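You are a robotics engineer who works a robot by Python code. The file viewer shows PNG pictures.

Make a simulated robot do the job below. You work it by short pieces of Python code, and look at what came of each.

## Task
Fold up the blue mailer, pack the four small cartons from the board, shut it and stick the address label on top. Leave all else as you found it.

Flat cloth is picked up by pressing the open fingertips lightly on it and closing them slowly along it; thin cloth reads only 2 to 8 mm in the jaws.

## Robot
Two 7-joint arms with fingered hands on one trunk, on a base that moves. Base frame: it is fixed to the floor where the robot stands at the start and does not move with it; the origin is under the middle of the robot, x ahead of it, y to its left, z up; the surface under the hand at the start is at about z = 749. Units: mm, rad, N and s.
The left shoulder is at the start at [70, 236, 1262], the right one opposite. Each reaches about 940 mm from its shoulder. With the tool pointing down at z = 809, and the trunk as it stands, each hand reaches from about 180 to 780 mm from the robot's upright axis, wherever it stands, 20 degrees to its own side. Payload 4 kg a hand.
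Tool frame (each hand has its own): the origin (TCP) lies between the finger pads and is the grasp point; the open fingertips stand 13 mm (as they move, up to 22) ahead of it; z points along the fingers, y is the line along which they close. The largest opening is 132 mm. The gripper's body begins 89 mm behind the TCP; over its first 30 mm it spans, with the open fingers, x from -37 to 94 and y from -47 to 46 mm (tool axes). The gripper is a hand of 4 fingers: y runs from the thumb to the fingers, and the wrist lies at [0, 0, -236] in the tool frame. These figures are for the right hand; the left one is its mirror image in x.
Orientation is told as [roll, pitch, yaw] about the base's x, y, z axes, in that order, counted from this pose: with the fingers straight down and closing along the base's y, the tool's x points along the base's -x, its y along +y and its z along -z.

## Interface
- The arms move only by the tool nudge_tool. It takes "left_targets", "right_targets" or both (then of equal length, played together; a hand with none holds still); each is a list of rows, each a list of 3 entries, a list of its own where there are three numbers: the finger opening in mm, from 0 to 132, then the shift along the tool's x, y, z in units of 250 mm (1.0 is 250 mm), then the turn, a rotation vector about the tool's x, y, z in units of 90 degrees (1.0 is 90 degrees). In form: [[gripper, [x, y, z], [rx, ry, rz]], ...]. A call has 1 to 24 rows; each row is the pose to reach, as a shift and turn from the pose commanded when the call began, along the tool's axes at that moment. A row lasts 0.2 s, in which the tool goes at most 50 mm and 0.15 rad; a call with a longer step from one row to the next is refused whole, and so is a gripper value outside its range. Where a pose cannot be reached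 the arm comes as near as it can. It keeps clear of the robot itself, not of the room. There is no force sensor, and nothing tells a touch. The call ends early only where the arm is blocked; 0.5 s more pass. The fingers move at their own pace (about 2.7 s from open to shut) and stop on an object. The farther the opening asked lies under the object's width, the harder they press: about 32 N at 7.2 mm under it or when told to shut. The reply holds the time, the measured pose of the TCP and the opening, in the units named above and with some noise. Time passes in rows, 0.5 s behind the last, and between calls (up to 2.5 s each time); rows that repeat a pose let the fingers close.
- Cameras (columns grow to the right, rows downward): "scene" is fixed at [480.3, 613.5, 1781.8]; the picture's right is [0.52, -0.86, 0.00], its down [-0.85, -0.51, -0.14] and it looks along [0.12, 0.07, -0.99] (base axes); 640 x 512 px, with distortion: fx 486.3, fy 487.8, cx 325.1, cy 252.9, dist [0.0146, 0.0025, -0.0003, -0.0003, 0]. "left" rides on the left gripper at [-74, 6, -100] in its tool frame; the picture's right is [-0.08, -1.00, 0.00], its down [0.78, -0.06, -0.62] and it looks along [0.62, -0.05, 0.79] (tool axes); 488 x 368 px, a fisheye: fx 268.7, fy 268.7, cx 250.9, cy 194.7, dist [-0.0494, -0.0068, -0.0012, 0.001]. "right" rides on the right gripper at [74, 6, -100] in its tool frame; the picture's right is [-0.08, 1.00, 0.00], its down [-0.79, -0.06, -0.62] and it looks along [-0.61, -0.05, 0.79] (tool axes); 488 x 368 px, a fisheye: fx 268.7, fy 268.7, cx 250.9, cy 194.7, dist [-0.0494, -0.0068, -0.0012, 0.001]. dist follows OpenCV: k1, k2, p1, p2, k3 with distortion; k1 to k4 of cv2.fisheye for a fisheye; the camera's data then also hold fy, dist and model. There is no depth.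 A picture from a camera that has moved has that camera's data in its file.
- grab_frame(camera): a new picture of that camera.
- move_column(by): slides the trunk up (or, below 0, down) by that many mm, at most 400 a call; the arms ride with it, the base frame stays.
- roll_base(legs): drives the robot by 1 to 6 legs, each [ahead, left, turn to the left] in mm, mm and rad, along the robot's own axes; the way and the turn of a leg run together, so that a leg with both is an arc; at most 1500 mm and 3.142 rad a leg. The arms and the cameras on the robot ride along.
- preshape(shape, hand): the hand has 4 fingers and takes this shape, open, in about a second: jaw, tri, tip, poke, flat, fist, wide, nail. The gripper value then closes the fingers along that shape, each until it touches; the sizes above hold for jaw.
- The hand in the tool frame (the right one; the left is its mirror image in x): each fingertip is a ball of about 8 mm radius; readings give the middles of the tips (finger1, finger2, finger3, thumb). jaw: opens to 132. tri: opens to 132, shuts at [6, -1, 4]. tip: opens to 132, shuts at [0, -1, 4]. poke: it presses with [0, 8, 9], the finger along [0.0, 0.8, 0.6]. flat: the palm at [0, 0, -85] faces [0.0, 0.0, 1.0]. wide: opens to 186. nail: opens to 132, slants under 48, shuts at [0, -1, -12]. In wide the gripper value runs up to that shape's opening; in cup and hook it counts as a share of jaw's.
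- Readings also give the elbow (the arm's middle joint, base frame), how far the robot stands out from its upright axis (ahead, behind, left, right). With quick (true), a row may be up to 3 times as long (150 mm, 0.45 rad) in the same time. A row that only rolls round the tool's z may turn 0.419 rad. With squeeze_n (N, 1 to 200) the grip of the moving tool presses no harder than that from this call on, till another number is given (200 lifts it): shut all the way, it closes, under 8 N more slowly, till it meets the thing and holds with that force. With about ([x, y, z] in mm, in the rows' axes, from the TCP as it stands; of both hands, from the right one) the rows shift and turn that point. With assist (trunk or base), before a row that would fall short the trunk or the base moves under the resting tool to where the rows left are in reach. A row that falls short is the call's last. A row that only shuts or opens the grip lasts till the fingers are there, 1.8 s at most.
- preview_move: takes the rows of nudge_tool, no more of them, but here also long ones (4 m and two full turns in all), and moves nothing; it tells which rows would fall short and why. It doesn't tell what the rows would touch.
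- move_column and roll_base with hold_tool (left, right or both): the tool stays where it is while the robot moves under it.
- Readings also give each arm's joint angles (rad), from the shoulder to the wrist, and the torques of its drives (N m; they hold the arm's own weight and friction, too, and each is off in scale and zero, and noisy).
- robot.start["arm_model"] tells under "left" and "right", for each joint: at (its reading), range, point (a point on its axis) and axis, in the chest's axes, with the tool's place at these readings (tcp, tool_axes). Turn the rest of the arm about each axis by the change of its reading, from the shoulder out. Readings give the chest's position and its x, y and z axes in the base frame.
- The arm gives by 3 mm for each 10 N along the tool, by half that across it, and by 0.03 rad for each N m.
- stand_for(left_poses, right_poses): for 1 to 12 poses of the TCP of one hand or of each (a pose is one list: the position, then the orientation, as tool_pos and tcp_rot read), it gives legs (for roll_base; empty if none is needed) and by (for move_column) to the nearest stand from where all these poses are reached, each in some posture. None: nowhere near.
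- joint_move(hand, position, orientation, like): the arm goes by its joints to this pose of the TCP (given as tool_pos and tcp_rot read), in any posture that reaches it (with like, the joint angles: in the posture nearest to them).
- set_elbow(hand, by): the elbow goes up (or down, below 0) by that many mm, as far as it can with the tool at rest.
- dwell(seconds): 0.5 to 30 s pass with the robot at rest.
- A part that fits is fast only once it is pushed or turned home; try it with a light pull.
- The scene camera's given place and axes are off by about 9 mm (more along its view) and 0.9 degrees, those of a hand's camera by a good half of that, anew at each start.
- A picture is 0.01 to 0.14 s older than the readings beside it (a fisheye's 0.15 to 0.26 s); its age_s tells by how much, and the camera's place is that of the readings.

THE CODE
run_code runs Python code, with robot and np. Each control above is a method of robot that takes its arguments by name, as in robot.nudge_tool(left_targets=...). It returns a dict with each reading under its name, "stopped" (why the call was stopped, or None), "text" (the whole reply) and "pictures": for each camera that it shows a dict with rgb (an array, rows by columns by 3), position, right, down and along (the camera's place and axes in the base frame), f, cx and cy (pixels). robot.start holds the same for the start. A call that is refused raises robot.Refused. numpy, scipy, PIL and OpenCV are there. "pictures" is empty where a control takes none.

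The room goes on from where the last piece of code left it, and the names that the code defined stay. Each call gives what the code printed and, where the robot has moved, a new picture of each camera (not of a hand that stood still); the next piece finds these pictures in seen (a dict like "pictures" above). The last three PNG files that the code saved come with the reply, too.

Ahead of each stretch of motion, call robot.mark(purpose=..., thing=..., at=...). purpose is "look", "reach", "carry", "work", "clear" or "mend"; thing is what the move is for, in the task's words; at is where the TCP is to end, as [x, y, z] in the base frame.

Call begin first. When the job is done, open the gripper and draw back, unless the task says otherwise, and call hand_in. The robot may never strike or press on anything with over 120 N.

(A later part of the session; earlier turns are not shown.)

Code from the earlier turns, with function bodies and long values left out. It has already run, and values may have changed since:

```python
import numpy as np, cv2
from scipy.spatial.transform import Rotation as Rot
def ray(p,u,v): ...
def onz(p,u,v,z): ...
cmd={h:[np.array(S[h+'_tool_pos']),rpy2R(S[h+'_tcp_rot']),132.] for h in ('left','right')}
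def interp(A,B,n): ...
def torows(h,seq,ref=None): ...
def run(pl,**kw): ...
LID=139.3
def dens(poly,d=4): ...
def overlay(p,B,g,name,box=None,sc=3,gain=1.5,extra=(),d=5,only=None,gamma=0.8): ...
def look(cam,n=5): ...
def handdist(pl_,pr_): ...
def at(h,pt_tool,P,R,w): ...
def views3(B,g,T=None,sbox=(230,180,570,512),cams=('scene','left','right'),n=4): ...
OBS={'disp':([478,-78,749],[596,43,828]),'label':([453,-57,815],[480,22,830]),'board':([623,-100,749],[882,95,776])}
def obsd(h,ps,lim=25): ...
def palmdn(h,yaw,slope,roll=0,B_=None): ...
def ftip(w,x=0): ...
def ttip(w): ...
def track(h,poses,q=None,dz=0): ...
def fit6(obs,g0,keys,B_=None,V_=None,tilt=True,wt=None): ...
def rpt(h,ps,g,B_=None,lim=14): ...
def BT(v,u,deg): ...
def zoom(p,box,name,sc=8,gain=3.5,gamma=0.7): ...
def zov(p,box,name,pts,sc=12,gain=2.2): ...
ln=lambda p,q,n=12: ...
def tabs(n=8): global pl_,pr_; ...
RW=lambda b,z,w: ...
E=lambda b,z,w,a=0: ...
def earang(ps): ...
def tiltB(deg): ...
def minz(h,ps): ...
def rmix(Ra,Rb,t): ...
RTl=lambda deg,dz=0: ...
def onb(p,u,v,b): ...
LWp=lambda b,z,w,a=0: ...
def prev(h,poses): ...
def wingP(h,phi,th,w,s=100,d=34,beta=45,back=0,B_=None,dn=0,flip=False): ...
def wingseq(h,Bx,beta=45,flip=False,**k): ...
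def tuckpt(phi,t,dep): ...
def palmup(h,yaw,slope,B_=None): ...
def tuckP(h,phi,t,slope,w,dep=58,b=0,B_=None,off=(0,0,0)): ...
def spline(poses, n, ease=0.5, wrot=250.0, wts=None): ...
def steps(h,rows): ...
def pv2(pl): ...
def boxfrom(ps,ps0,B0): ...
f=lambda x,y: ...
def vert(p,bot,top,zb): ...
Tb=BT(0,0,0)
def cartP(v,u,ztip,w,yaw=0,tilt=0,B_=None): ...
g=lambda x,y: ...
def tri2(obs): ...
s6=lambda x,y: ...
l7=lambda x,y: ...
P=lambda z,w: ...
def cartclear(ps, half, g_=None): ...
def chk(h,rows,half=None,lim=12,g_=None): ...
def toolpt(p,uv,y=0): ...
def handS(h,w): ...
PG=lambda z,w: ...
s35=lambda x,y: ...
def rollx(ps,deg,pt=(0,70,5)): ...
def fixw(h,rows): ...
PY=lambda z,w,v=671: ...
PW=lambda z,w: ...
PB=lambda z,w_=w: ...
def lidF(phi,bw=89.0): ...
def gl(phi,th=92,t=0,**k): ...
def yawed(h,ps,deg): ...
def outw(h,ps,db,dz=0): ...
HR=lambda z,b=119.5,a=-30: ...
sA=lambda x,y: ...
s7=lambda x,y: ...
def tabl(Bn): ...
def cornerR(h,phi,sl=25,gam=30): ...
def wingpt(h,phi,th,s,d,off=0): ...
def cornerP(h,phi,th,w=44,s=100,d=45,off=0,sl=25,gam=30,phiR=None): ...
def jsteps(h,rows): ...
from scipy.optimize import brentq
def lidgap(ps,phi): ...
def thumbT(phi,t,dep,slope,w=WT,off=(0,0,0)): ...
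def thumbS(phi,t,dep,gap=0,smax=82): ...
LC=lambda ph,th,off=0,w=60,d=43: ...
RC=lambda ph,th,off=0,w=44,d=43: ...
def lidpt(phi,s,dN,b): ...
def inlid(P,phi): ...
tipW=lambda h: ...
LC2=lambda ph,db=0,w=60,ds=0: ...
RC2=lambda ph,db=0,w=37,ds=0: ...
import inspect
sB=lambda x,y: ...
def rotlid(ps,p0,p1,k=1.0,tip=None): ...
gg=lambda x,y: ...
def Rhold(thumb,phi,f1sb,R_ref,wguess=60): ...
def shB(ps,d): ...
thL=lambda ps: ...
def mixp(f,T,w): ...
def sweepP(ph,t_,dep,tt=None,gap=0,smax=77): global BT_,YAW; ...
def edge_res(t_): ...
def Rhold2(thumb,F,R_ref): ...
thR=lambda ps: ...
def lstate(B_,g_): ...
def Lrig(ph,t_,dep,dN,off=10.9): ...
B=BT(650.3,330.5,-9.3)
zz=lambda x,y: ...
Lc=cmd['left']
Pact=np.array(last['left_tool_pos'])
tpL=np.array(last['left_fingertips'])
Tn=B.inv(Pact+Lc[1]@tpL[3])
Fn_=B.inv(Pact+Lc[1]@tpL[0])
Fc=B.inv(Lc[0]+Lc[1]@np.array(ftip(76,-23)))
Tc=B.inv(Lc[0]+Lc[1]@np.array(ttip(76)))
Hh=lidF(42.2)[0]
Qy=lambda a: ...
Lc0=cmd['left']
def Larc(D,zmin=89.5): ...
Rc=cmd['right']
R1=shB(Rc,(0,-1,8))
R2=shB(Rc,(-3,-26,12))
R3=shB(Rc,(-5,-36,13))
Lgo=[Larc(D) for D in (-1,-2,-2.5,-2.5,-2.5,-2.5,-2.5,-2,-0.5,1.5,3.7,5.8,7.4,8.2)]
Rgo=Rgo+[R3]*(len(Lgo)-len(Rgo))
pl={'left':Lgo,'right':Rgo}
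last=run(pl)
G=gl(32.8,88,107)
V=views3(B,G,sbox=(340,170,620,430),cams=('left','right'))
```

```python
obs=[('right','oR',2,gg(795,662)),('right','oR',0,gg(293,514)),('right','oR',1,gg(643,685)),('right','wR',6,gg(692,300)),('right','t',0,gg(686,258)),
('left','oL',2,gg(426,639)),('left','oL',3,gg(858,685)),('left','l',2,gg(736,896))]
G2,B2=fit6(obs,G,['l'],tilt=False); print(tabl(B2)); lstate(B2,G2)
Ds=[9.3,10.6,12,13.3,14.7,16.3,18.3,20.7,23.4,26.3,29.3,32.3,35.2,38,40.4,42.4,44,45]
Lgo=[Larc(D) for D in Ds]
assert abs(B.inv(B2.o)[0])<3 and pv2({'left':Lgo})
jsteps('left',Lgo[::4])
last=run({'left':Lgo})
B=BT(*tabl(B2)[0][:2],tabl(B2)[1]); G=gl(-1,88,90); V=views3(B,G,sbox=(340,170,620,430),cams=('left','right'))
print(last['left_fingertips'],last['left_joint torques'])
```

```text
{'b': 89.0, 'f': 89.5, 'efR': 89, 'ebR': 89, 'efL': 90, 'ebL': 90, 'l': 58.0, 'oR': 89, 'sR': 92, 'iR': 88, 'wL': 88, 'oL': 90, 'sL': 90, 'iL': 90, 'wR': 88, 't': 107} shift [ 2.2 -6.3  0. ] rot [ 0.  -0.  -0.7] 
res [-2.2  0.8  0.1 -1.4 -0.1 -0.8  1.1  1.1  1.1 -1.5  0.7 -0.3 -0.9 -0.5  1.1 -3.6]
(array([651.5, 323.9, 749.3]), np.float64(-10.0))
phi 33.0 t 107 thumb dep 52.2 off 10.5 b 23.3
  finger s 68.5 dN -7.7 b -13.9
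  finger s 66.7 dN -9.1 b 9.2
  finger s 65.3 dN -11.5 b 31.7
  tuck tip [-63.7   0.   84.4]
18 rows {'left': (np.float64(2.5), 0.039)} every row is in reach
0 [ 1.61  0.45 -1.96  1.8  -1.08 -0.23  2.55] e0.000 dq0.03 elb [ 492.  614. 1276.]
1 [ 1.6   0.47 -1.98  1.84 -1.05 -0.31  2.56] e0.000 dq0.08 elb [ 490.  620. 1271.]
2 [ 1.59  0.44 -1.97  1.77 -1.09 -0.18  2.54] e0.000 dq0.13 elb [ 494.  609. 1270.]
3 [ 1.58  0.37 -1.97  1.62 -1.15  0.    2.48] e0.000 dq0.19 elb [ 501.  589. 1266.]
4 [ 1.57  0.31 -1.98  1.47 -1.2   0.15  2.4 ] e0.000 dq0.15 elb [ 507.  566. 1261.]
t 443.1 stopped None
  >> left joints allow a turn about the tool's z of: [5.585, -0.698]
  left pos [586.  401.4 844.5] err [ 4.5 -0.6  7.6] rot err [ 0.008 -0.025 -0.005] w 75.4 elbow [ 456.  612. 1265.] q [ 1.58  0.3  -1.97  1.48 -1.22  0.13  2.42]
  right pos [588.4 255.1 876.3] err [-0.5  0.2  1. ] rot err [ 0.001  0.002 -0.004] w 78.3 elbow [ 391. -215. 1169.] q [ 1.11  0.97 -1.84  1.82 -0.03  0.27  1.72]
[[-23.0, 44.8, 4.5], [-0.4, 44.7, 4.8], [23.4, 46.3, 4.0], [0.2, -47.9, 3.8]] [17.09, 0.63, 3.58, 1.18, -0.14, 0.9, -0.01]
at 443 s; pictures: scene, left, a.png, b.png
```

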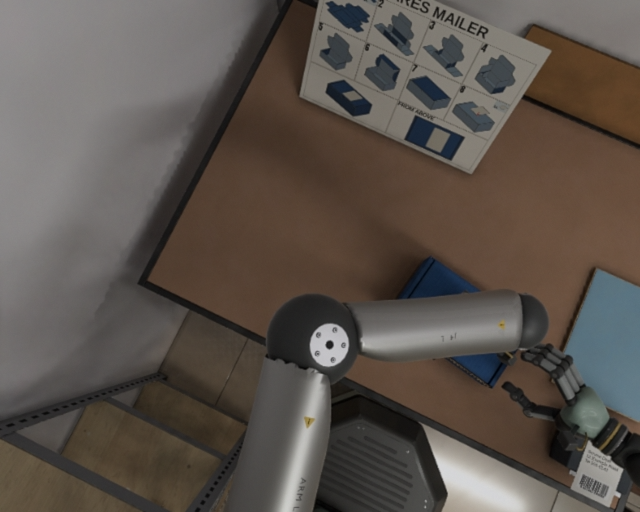

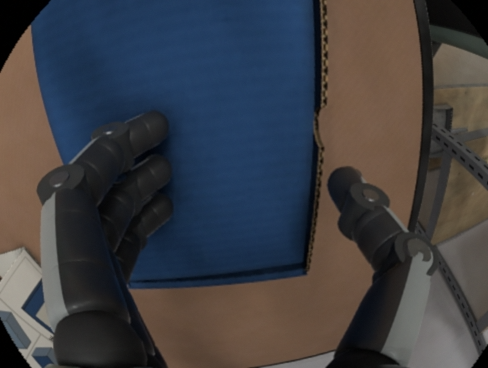

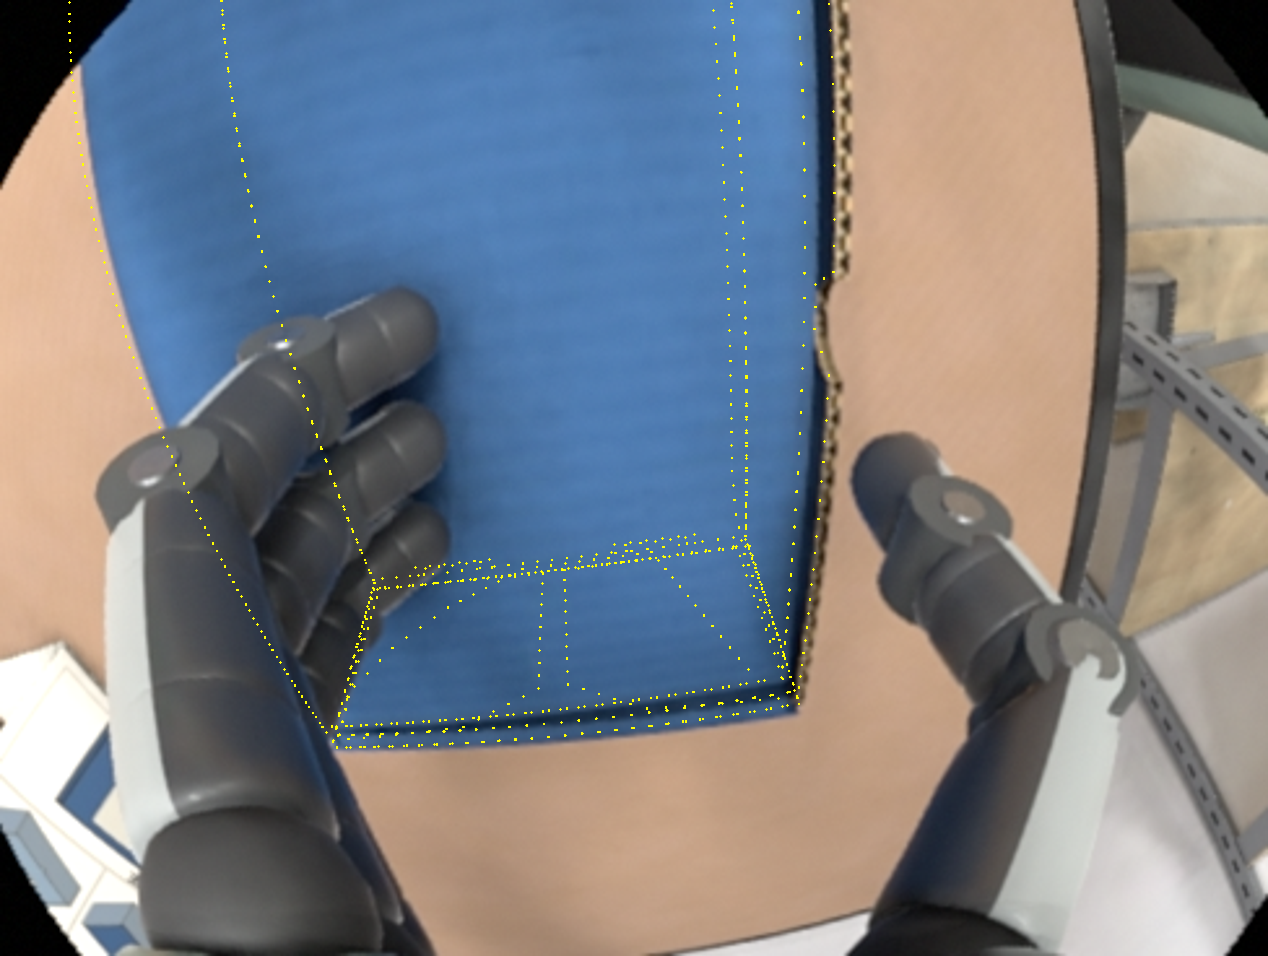

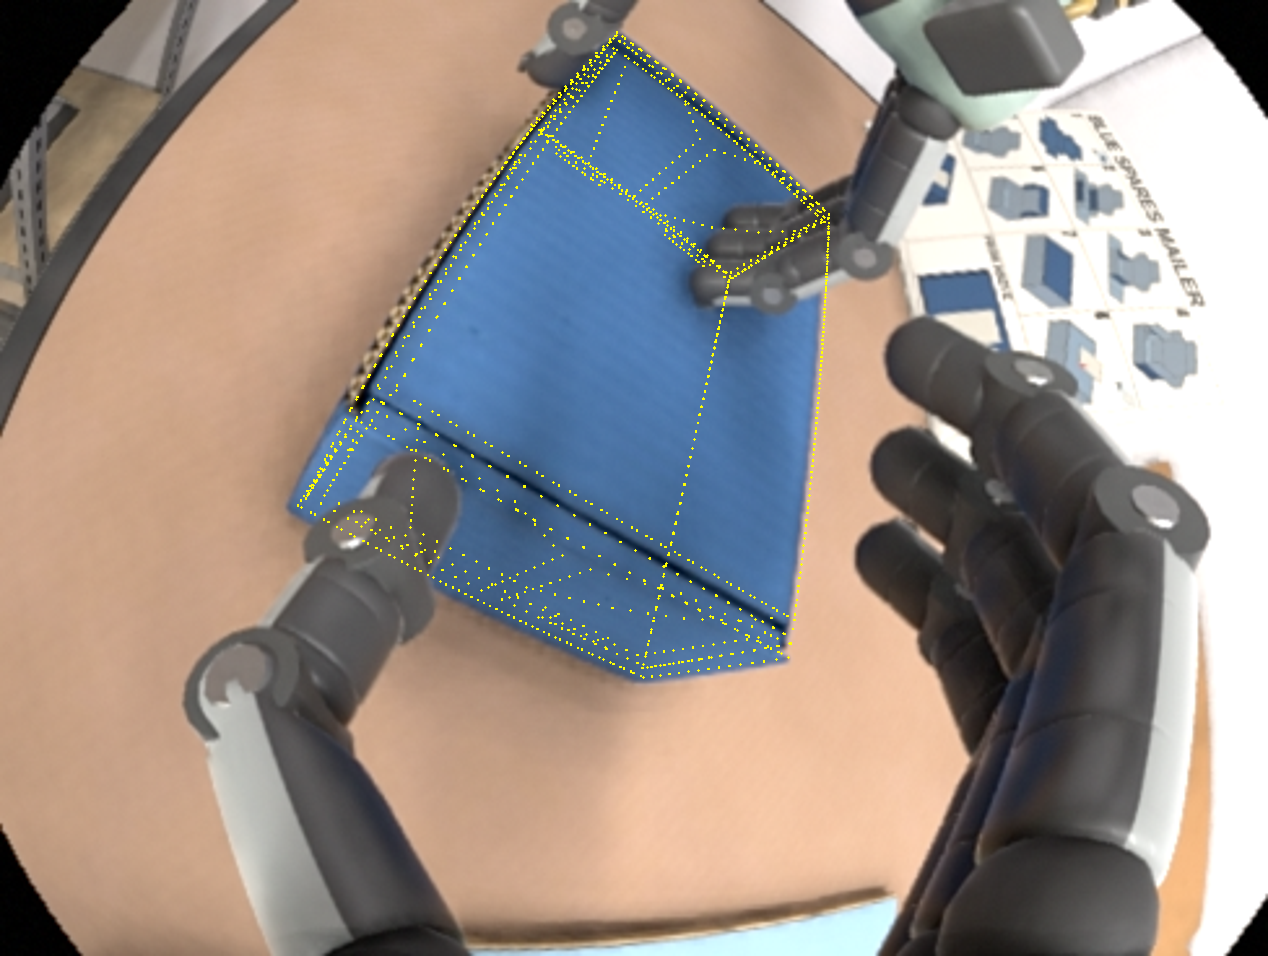

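```python
pS=look('scene',8)
zoom(pS,(520,380,640,512),'a.png',8,1.8)
zoom(pS,(380,70,520,180),'b.png',8,1.4)
pR=look('right',8); zoom(pR,(330,30,488,180),'c.png',6,1.2)
print(OBS)
```

```text
{'disp': ([np.int64(474), np.int64(-80), np.int64(749)], [596, 43, 828]), 'label': ([np.int64(449), np.int64(-59), np.int64(815)], [480, 22, 830]), 'board': ([623, -100, 749], [882, 95, 776])}
at 443 s; pictures: a.png, b.png, c.png
```

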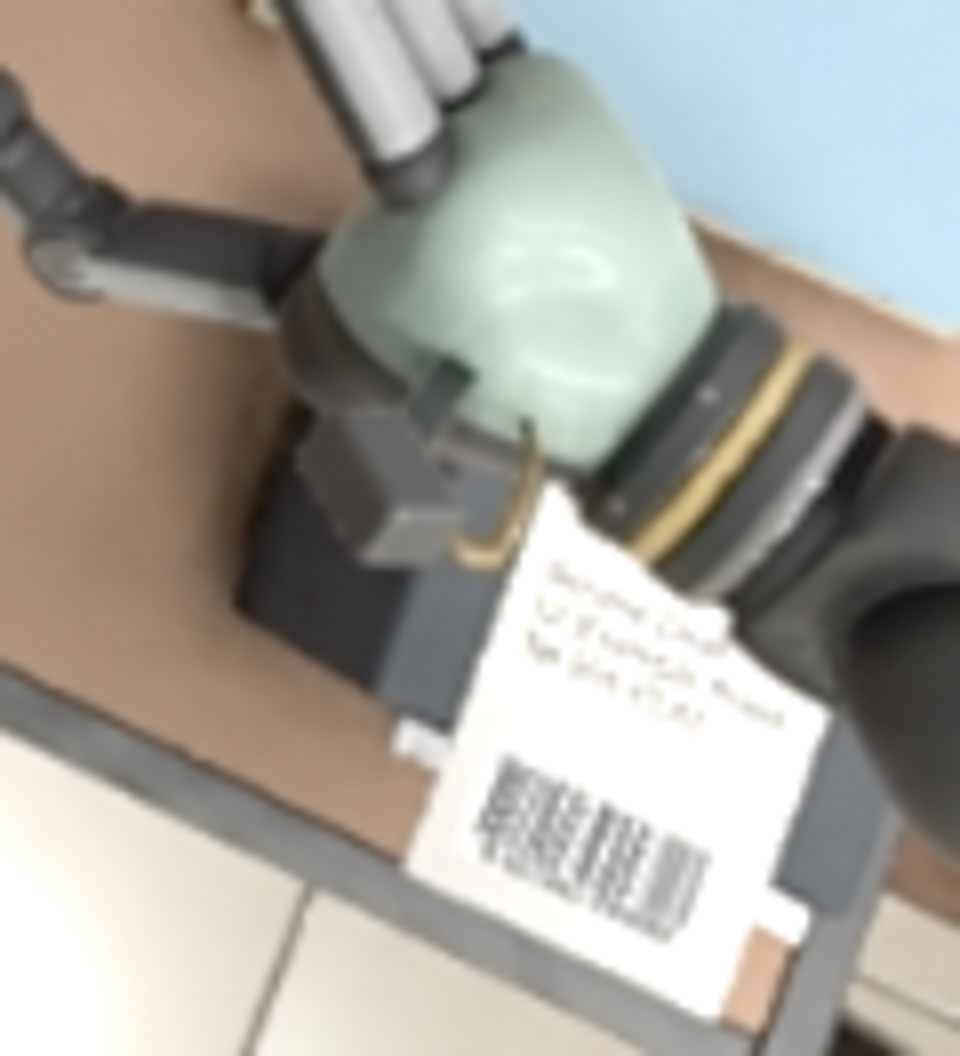

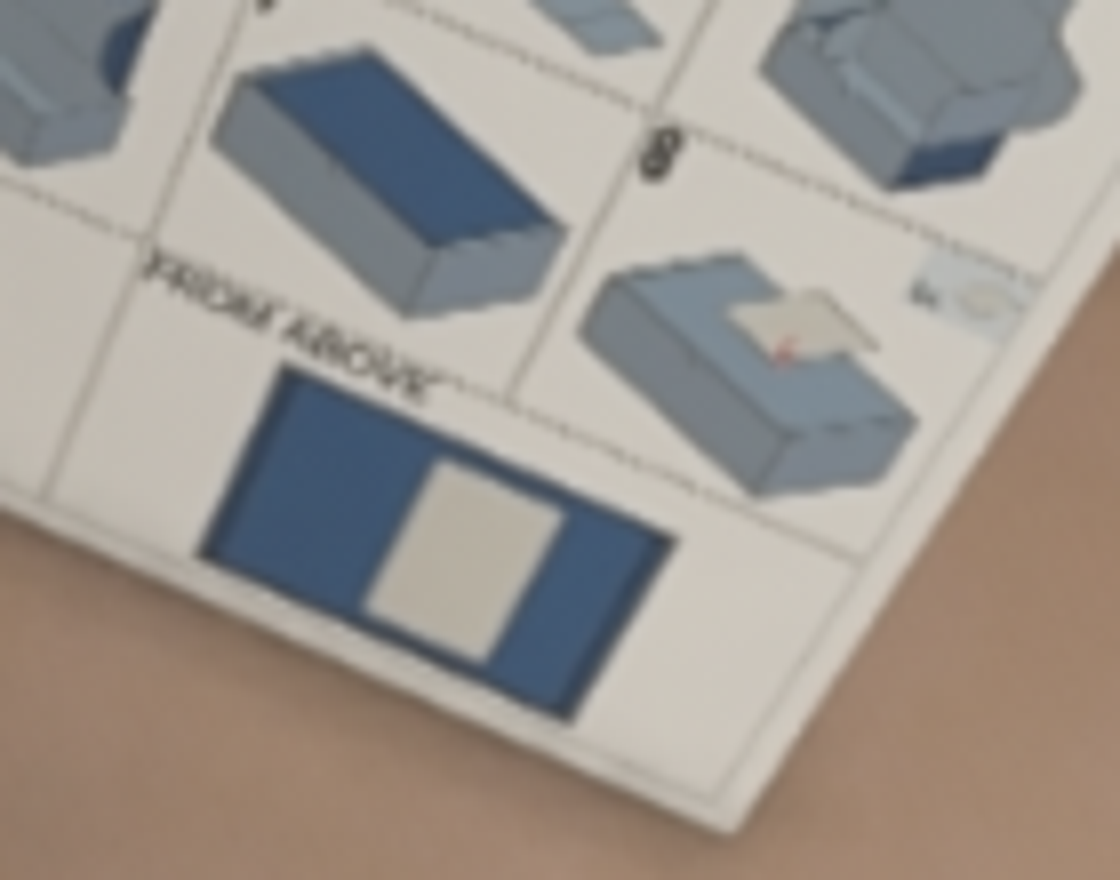

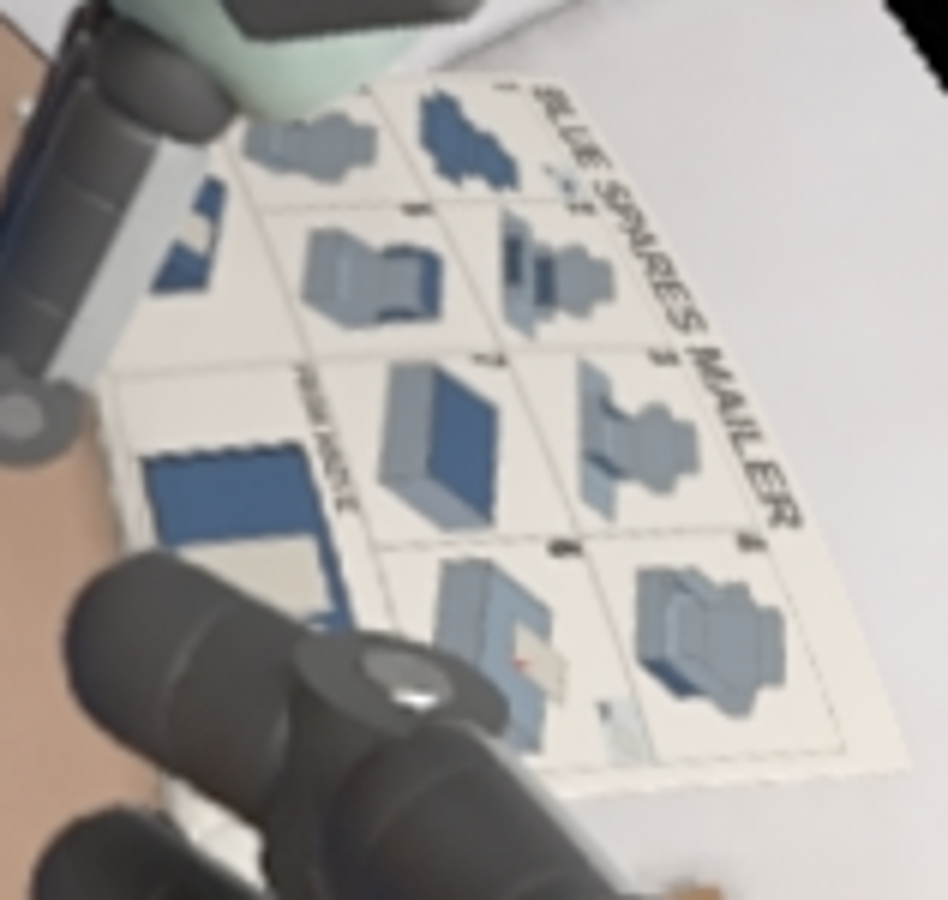

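```python
import cv2
src=np.float32([(198,555),(573,722),(677,540),(283,365)]); dst=np.float32([(-73,119.5),(-73,-119.5),(73.5,-119.5),(73.5,119.5)])
Hm=cv2.getPerspectiveTransform(src,dst); print(cv2.perspectiveTransform(np.float32([[(362,608),(487,663),(567,515),(440,457)]]),Hm).round())
z8=lambda x,y:(520+x/8-.5,380+y/8-.5)
for nm,px in (('FL',(408,866)),('FR',(716,1018)),('BL',(548,478)),('edgeL',(392,752)),('edgeR',(797,944)),('dispL bottom',(236,606))):
    print(nm,[Tb.inv(onz(pS,*z8(*px),z)).round(1).tolist() for z in ((825,) if 'bottom' not in nm else (749.3,))])
print(tabl(B))
for yaw in (15,30):
  for sl in (10,20):
    pk=(Tb.p(461,-18,825-749.3),palmdn('right',yaw,sl,B_=Tb),0.)
    pc=(B.p(-47,-19,100),palmdn('right',yaw,sl+12),0.)
    rows=spline([tuple(cmd['right']),(pk[0]+[-40,-20,40],pk[1],30.),pk],14)+spline([pk,(pk[0]+[20,0,90],pk[1],0.),(pc[0]+[0,0,80],pc[1],0.),pc],16)
    T=track('right',rows); print(yaw,sl,'pick',T[13][0].round(2),'e%.3f'%T[13][1],'place',T[-1][0].round(2),'e%.3f'%T[-1][1],'maxe %.3f'%max(t[1] for t in T),rpt('right',pc,G,lim=10),obsd('right',pk,20))
print([ (j['range']) for j in robot.start['arm_model']['right']['joints']] if 'joints' in robot.start['arm_model']['right'] else robot.start['arm_model']['right'].keys())
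```

```text
[[[-60.  20.]
  [-59. -59.]
  [ 59. -59.]
  [ 60.  19.]]]
FL [[454.5, 19.1, 75.7]]
FR [[454.9, -56.0, 75.7]]
BL [[549.3, 21.1, 75.7]]
edgeL [[476.3, 31.5, 75.7]]
edgeR [[478.1, -67.0, 75.7]]
dispL bottom [[486.9, 38.3, 0.0]]
(array([651.5, 323.9, 749.3]), np.float64(-10.0))
15 10 pick [ 0.11  1.11 -1.75  1.95  1.36  0.02  0.71] e0.000 place [ 0.21  0.09 -1.37  1.68  1.29 -0.61  0.  ] e0.000 maxe 0.000 th/f:-2 th/l:2 th/t:2 f3tip/disp:-4 thtip/label:-7
15 20 pick [ 0.53  1.15 -2.22  2.09  1.4  -0.21  0.7 ] e0.000 place [ 0.09  0.   -1.16  1.76  1.22 -0.73 -0.22] e0.000 maxe 0.000 th/f:3 th/l:5 th/t:5 f3tip/disp:-5 thtip/label:-7
30 10 pick [ 0.52  1.19 -2.19  1.88  1.3   0.16  0.87] e0.000 place [ 0.64  0.35 -1.84  1.81  1.17 -0.85  0.46] e0.000 maxe 0.000 th/f:-3 th/l:1 th/t:1 f3tip/disp:-4 thtip/label:-7
30 20 pick [ 0.67  1.31 -2.25  2.05  1.08  0.03  0.82] e0.000 place [ 0.7   0.38 -1.76  1.89  0.95 -1.08  0.57] e0.000 maxe 0.000 th/f:2 th/l:5 th/t:5 f3tip/disp:-5 thtip/label:-7
dict_keys(['at', 'range', 'point', 'axis', 'slides', 'tcp', 'tool_axes'])
at 443 s; pictures: none, as the robot has not moved
```

```python
PY,PS=22,15
Rp=palmdn('right',PY,PS,B_=Tb); PIN=np.array([0,-1,5.])
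def pickP(v,u,z,w,R_=None): return at('right',PIN,Tb.p(v,u,z-749.3),Rp if R_ is None else R_,w)
Rc=tuple(cmd['right']); print(Tb.inv(Rc[0]).round(),np.degrees(Rot.from_matrix(Rp@Rc[1].T).magnitude()))
Wp=[Rc,pickP(580,150,900,70,rmix(Rc[1],Rp,0.15)),pickP(490,60,915,52,rmix(Rc[1],Rp,0.55)),pickP(425,-15,875,40,rmix(Rc[1],Rp,0.92)),pickP(418,-32,838,40),pickP(432,-29,826,40)]
Rgo=fixw('right',spline(Wp,20,ease=0.5))
for i,ps in enumerate(Rgo): print(i,(Tb.inv(ps[0])+[0,0,749.3]).round(),round(ps[2]),obsd('right',ps,25),rpt('right',ps,G,lim=20),handdist(cmd['left'],ps)[2],minz('right',ps))
print(pv2({'right':Rgo})); jsteps('right',Rgo[::2])
pc=at('right',PIN,B.p(-48,-19.5,102),palmdn('right',PY,30),0.)
rest=spline([Rgo[-1],pickP(463.5,-18.5,825,0),pickP(490,-18.5,920,0),(pc[0]+[0,0,80],pc[1],0.),pc],20)
print(robot.preview_move(right_targets=torows('right',Rgo[1::2]+rest[1::2]))['text'][:900])
```

```text
[610. 201. 126.] 55.31353313275526
0 [606. 192. 881.] 78   39 ('thtip', 88.2)
1 [600. 181. 887.] 78   47 ('thtip', 93.9)
2 [594. 169. 893.] 73   58 ('thtip', 101.4)
3 [586. 156. 900.] 73   71 ('thtip', 106.8)
4 [576. 142. 904.] 69   87 ('thtip', 111.8)
5 [563. 127. 908.] 69   104 ('thtip', 114.4)
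6 [549. 113. 911.] 63   123 ('thtip', 119.0)
7 [532.  98. 914.] 63   143 ('thtip', 121.0)
8 [515.  82. 916.] 57   164 ('thtip', 124.9)
9 [498.  67. 918.] 57   186 ('thtip', 125.5)
10 [482.  51. 918.] 51   208 ('thtip', 127.4)
11 [466.  35. 914.] 51   230 ('th', 122.5)
12 [450.  18. 906.] 46   253 ('th', 115.5)
13 [436.   3. 896.] 46   273 ('th', 104.7)
14 [426.  -9. 885.] 40   291 ('th', 93.3)
15 [420. -19. 874.] 40   303 ('th', 80.9)
16 [416. -28. 859.] 40   315 ('th', 64.4)
17 [414. -33. 844.] 40   323 ('th', 48.9)
18 [417. -33. 835.] 40 f3tip/label:25  322 ('th', 39.2)
19 [428. -31. 828.] 40 f3tip/label:16 f3tip/obs:16 316 ('th', 32.9)
20 rows {'right': (np.float64(24.2), 0.075)} every row is in reach
True
0 [ 1.12  0.99 -1.84  1.84 -0.03  0.25  1.71] e0.000 dq0.02 elb [ 365. -259. 1171.]
1 [ 1.12  1.09 -1.85  1.94 -0.01  0.2   1.67] e0.000 dq0.10 elb [ 341. -279. 1184.]
2 [ 1.11  1.2  -1.86  2.05  0.02  0.13  1.6 ] e0.000 dq0.12 elb [ 309. -299. 1197.]
3 [ 1.07  1.33 -1.9   2.18  0.12  0.03  1.46] e0.000 dq0.13 elb [ 267. -317. 1210.]
4 [ 0.98  1.46 -1.96  2.3   0.28 -0.04  1.27] e0.000 dq0.19 elb [ 225. -329. 1225.]
5 [ 0.87  1.54 -2.05  2.37  0.51 -0.04  1.06] e0.000 dq0.23 elb [ 194. -334. 1237.]
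6 [ 0.73  1.53 -2.17  2.36  0.82  0.02  0.85] e0.000 dq0.31 elb [ 188. -333. 1232.]
7 [ 0.6   1.42 -2.27  2.27  1.14  0.07  0.73] e0.000 dq0.32 elb [ 200. -327. 1200.]
8 [ 0.51  1.3  -2.3   2.14  1.35  0.08  0.73] e0.000 dq0.21 elb [ 213. -316. 1162.]
9 [ 0.47  1.21 -2.28  2.03  1.43  0.05  0.75] e0.000 dq0.11 elb [ 221. -304. 1135.]
every row is in reach
right fingertips at the last pose, as now bent (base frame): [[586.0, 396.0, 893.0], [593.0, 374.0, 893.0], [599.0, 352.0, 892.0], [546.0, 360.0, 810.0]]
at 443 s; pictures: scene
```

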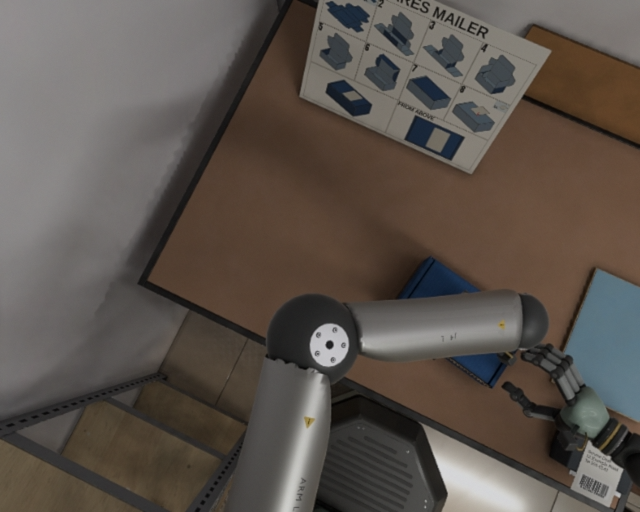

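```python
robot.mark(purpose='reach',thing='address label',at=pickP(463.5,-18.5,825,40)[0].round().tolist())
last=run({'right':Rgo})
pR=look('right',6); pS=look('scene',6)
LAB=[np.array([Tb.p(454.7+a,-18.5+b,75.7) for a,b in ((0,37.5),(0,-37.5),(116,-37.5),(116,37.5))])]
overlay(pR,B,None,'a.png',sc=2.6,gain=1.0,extra=[dens(LAB[0],6)])
overlay(pS,B,None,'b.png',box=(520,380,640,512),sc=7,gain=1.3,extra=[dens(LAB[0],6)])
```

```text
t 447.5 stopped None
  >> right joints allow a turn about the tool's z of: [2.269, -3.665]
  left pos [586.2 401.3 845. ] err [ 4.7 -0.7  8.1] rot err [ 0.012 -0.031 -0.005] w 76.1 elbow [ 455.  610. 1266.] q [ 1.58  0.3  -1.97  1.48 -1.22  0.13  2.42]
  right pos [428.7   9.  828.3] err [-0.1  1.   0. ] rot err [0.003 0.003 0.004] w 38.6 elbow [ 218. -284. 1142.] q [ 0.19  1.26 -1.9   2.02  1.28  0.1   0.75]
at 448 s; pictures: scene, right, a.png, b.png
```

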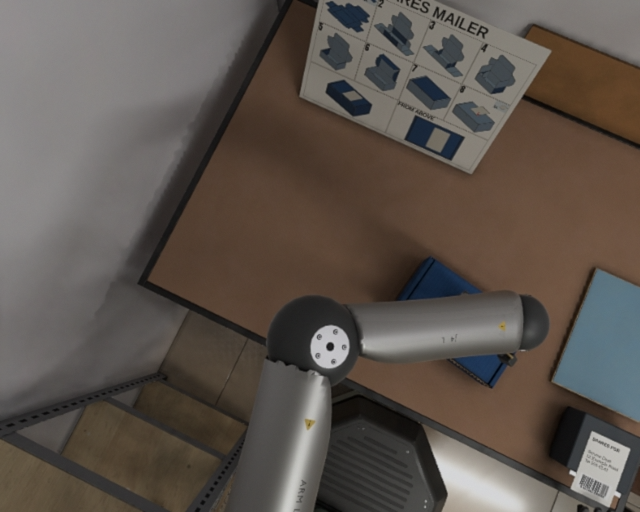

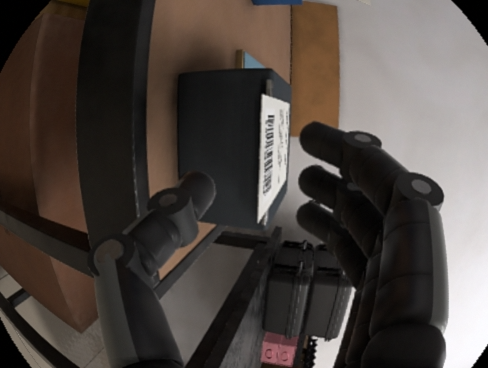

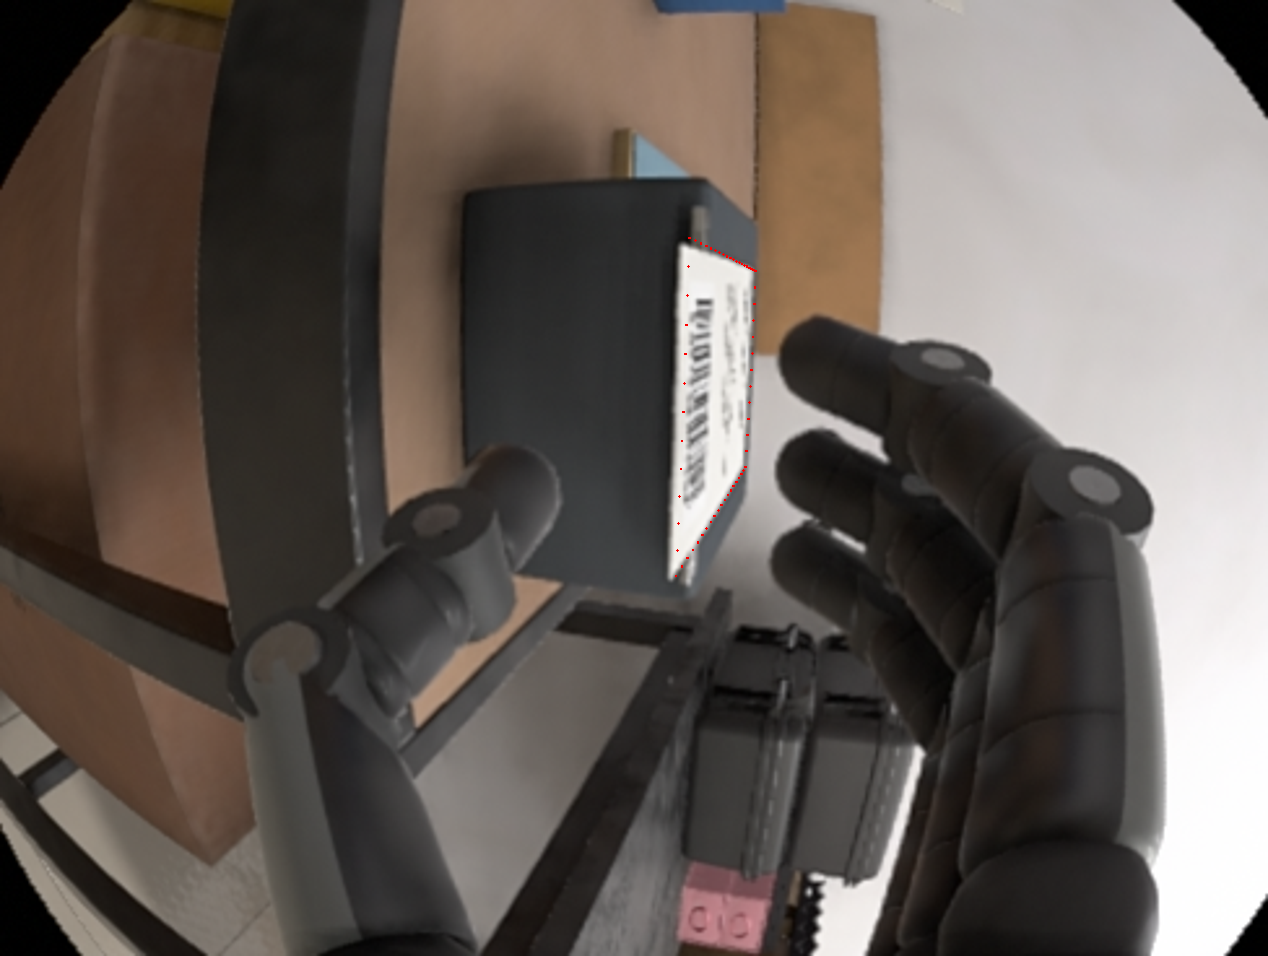

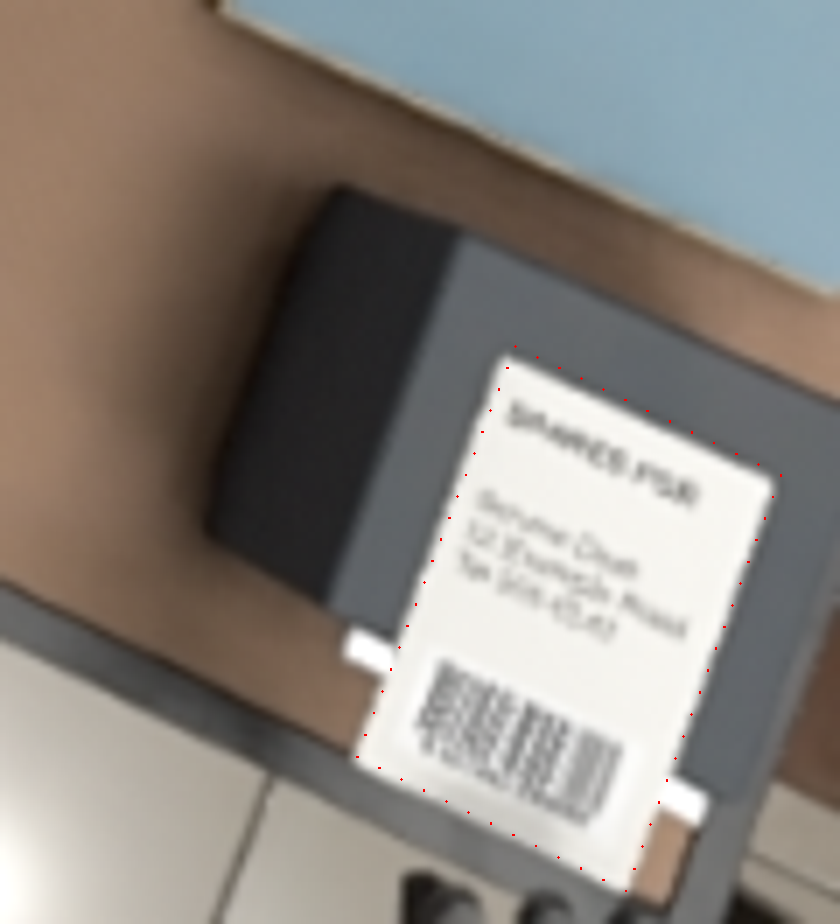

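```python
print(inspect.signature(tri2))
s7=lambda x,y:np.array([520+x/7-.5,380+y/7-.5])
def tri_(pa,ua,pb,ub):
    A=np.zeros((3,3)); b=np.zeros(3)
    for p,u in ((pa,ua),(pb,ub)):
        d=ray(p,*u); d=np.array(d).ravel(); d/=np.linalg.norm(d); M=np.eye(3)-np.outer(d,d); A+=M; b+=M@p['position']
    return np.linalg.solve(A,b)
for nm,r_,s_ in (('FL',(681,245),(353,760)),('FR',(670,577),(627,892)),('BL',(753,270),(503,353)),('BR',(745,468),(777,483)),('lipL',(697,208),(343,655)),('body FL bottom',(465,196),(207,530))):
    print(nm,(Tb.inv(tri_(pR,gg(*r_),pS,s7(*s_)))+[0,0,749.3]).round(1))
```

```text
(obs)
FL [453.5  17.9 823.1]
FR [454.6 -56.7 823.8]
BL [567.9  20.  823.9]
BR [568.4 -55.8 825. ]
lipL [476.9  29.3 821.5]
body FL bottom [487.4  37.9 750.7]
at 448 s; pictures: none, as the robot has not moved
```

```python
PK=pickP(465,-19,823.5,0)
Rc=tuple(cmd['right'])
Rgo=spline([Rc,(PK[0],PK[1],22.)],5,ease=0.6); Rgo=fixw('right',Rgo)+[(PK[0],PK[1],0.)]*2
print([round(r[2]) for r in Rgo]); assert pv2({'right':Rgo})
last=run({'right':Rgo},squeeze_n=20)
pR=look('right',6); pS=look('scene',6)
overlay(pR,B,None,'a.png',sc=2.6,gain=1.2)
overlay(pS,B,None,'b.png',box=(520,380,640,512),sc=7,gain=1.3,extra=[dens(LAB[0],6)])
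print(last['right_fingertips'],last['right_width'])
```

```text
[40, 33, 29, 22, 22, 0, 0]
7 rows {'right': (np.float64(8.9), 0.0)} every row is in reach
t 450.5 stopped None
  >> right joints allow a turn about the tool's z of: [2.269, -3.665]
  left pos [585.7 400.  844.7] err [ 4.2 -2.   7.8] rot err [ 0.012 -0.031 -0.005] w 76.4 elbow [ 455.  610. 1266.] q [ 1.58  0.3  -1.97  1.48 -1.22  0.13  2.42]
  right pos [459.9  21.8 826.4] err [-0.9  0.8  0.6] rot err [0.005 0.001 0.004] w 0.1 elbow [ 230. -280. 1135.] q [ 0.24  1.24 -1.86  2.01  1.21  0.04  0.76]
[[22.8, 6.8, 5.0], [0.7, 6.0, 5.5], [-23.1, 6.4, 4.0], [0.5, -5.8, 3.3]] 0.1
at 451 s; pictures: scene, right, a.png, b.png
```

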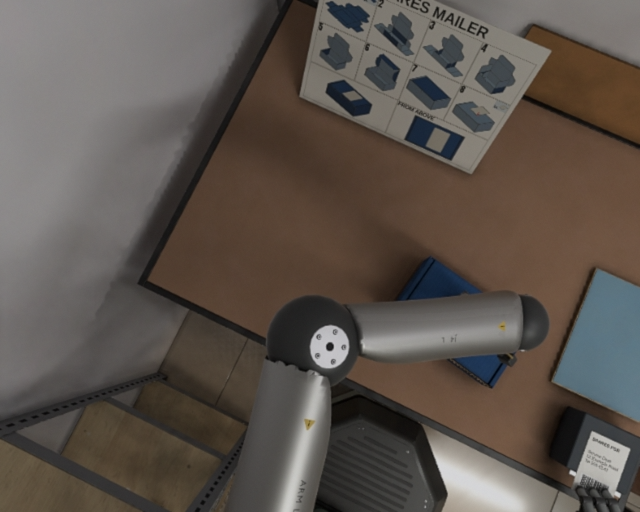

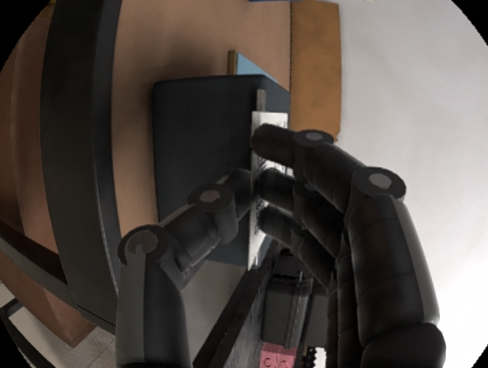

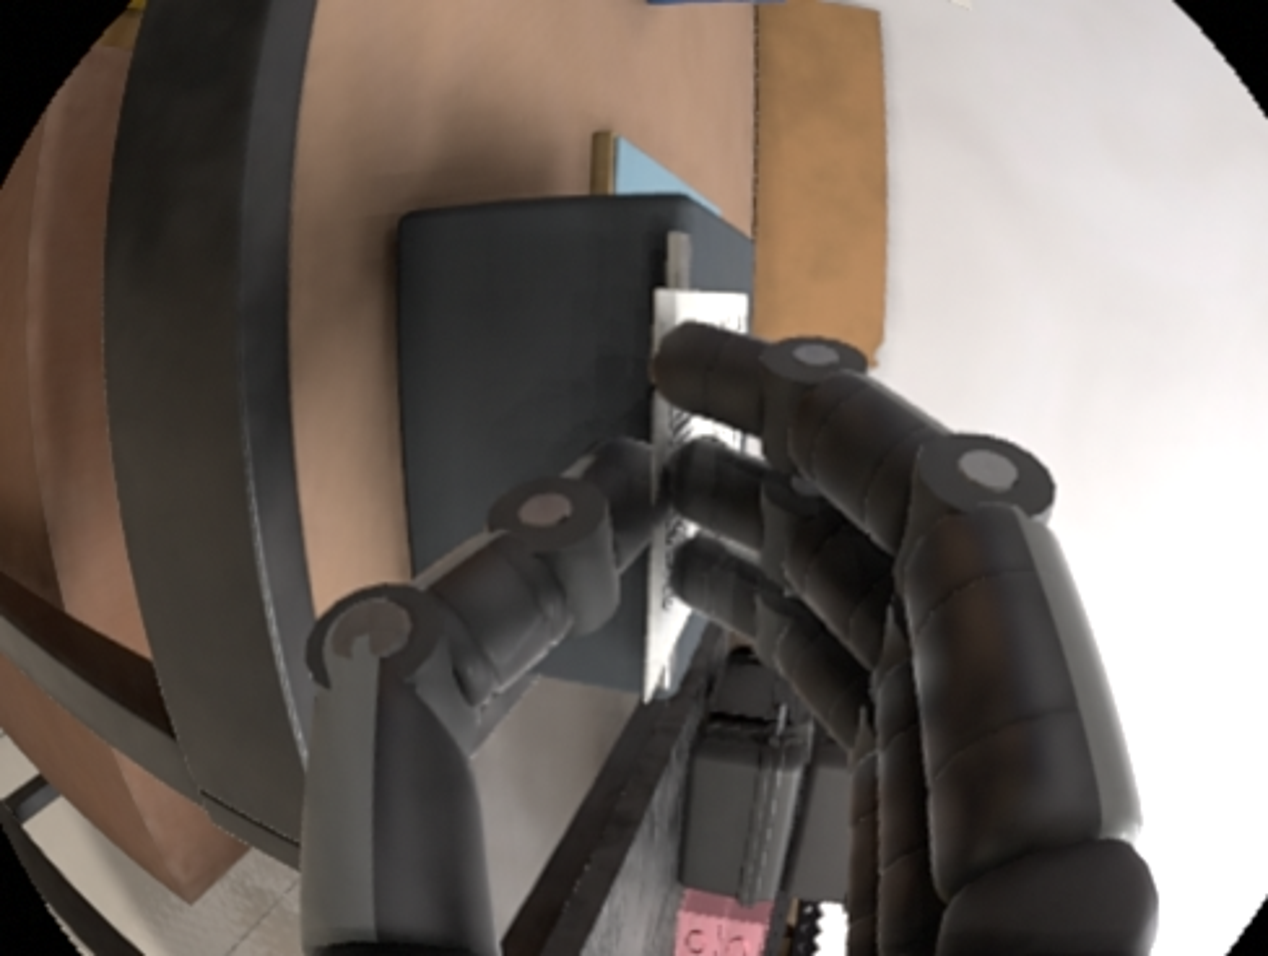

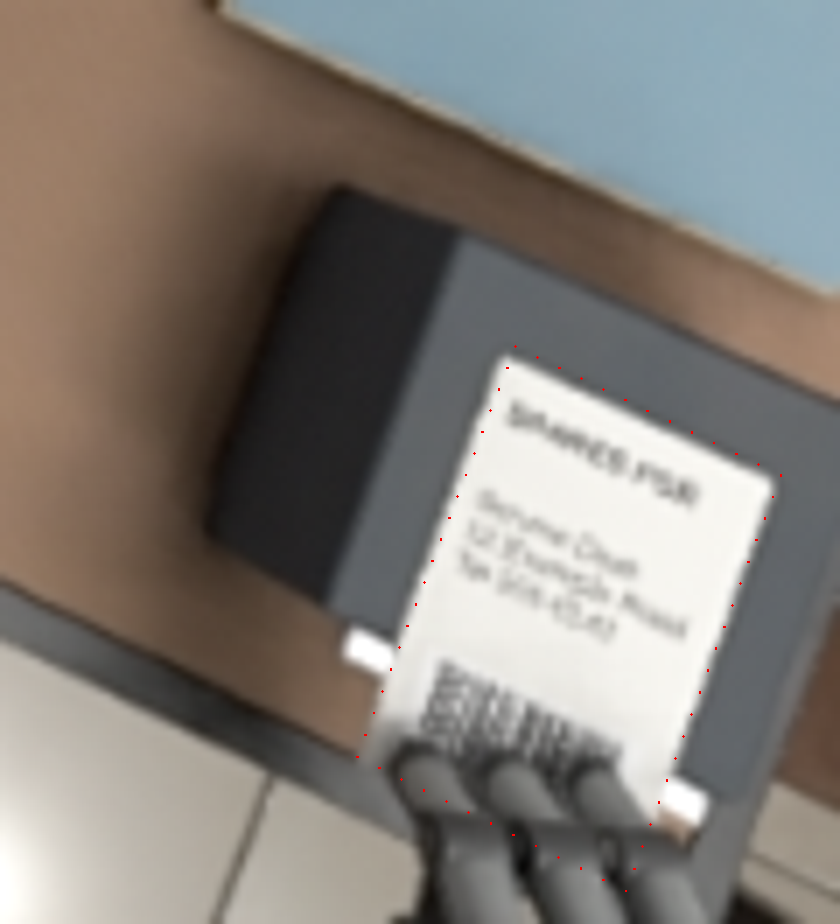

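```python
def peelP(d,h,be):
    R_=Tb.R@Qy(be)@Tb.R.T@Rp
    return at('right',PIN,Tb.p(465+d,-19,823.5-749.3+h),R_,0.)
Rgo=spline([tuple(cmd['right']),peelP(1,6,5),peelP(6,18,13),peelP(13,32,19)],8,ease=0.4)
assert pv2({'right':Rgo}); print([obsd('right',p,6) for p in Rgo[::2]])
robot.mark(purpose='work',thing='address label',at=peelP(40,110,25)[0].round().tolist())
last=run({'right':Rgo})
pR=look('right',6); pS=look('scene',6)
overlay(pR,B,None,'a.png',sc=2.6,gain=1.2)
overlay(pS,B,None,'b.png',box=(520,380,640,512),sc=7,gain=1.3,extra=[dens(LAB[0],6)])
print(last['right_fingertips'],last['right_width'])
```

```text
8 rows {'right': (np.float64(6.3), 0.049)} every row is in reach
['f3tip/disp:-2 th/label:-8', 'f3tip/disp:3 th/label:-9', 'thtip/disp:2 th/label:-8', 'th/label:4']
t 453.2 stopped None
  >> right joints allow a turn about the tool's z of: [1.92, -3.84]
  left pos [585.7 399.9 844.6] err [ 4.2 -2.1  7.7] rot err [ 0.013 -0.031 -0.002] w 76.0 elbow [ 455.  610. 1266.] q [ 1.58  0.3  -1.97  1.48 -1.22  0.13  2.42]
  right pos [473.6  22.1 859.1] err [-1.1 -0.1  0.1] rot err [-0.003 -0.001 -0.003] w 0.1 elbow [ 220. -310. 1229.] q [ 0.41  1.52 -1.76  2.33  0.72 -0.26  0.95]
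[[23.0, -5.0, 1.1], [-0.1, 7.5, 5.8], [-22.9, -0.7, 2.1], [0.2, -2.5, 1.1]] 0.1
at 453 s; pictures: scene, right, a.png, b.png
```

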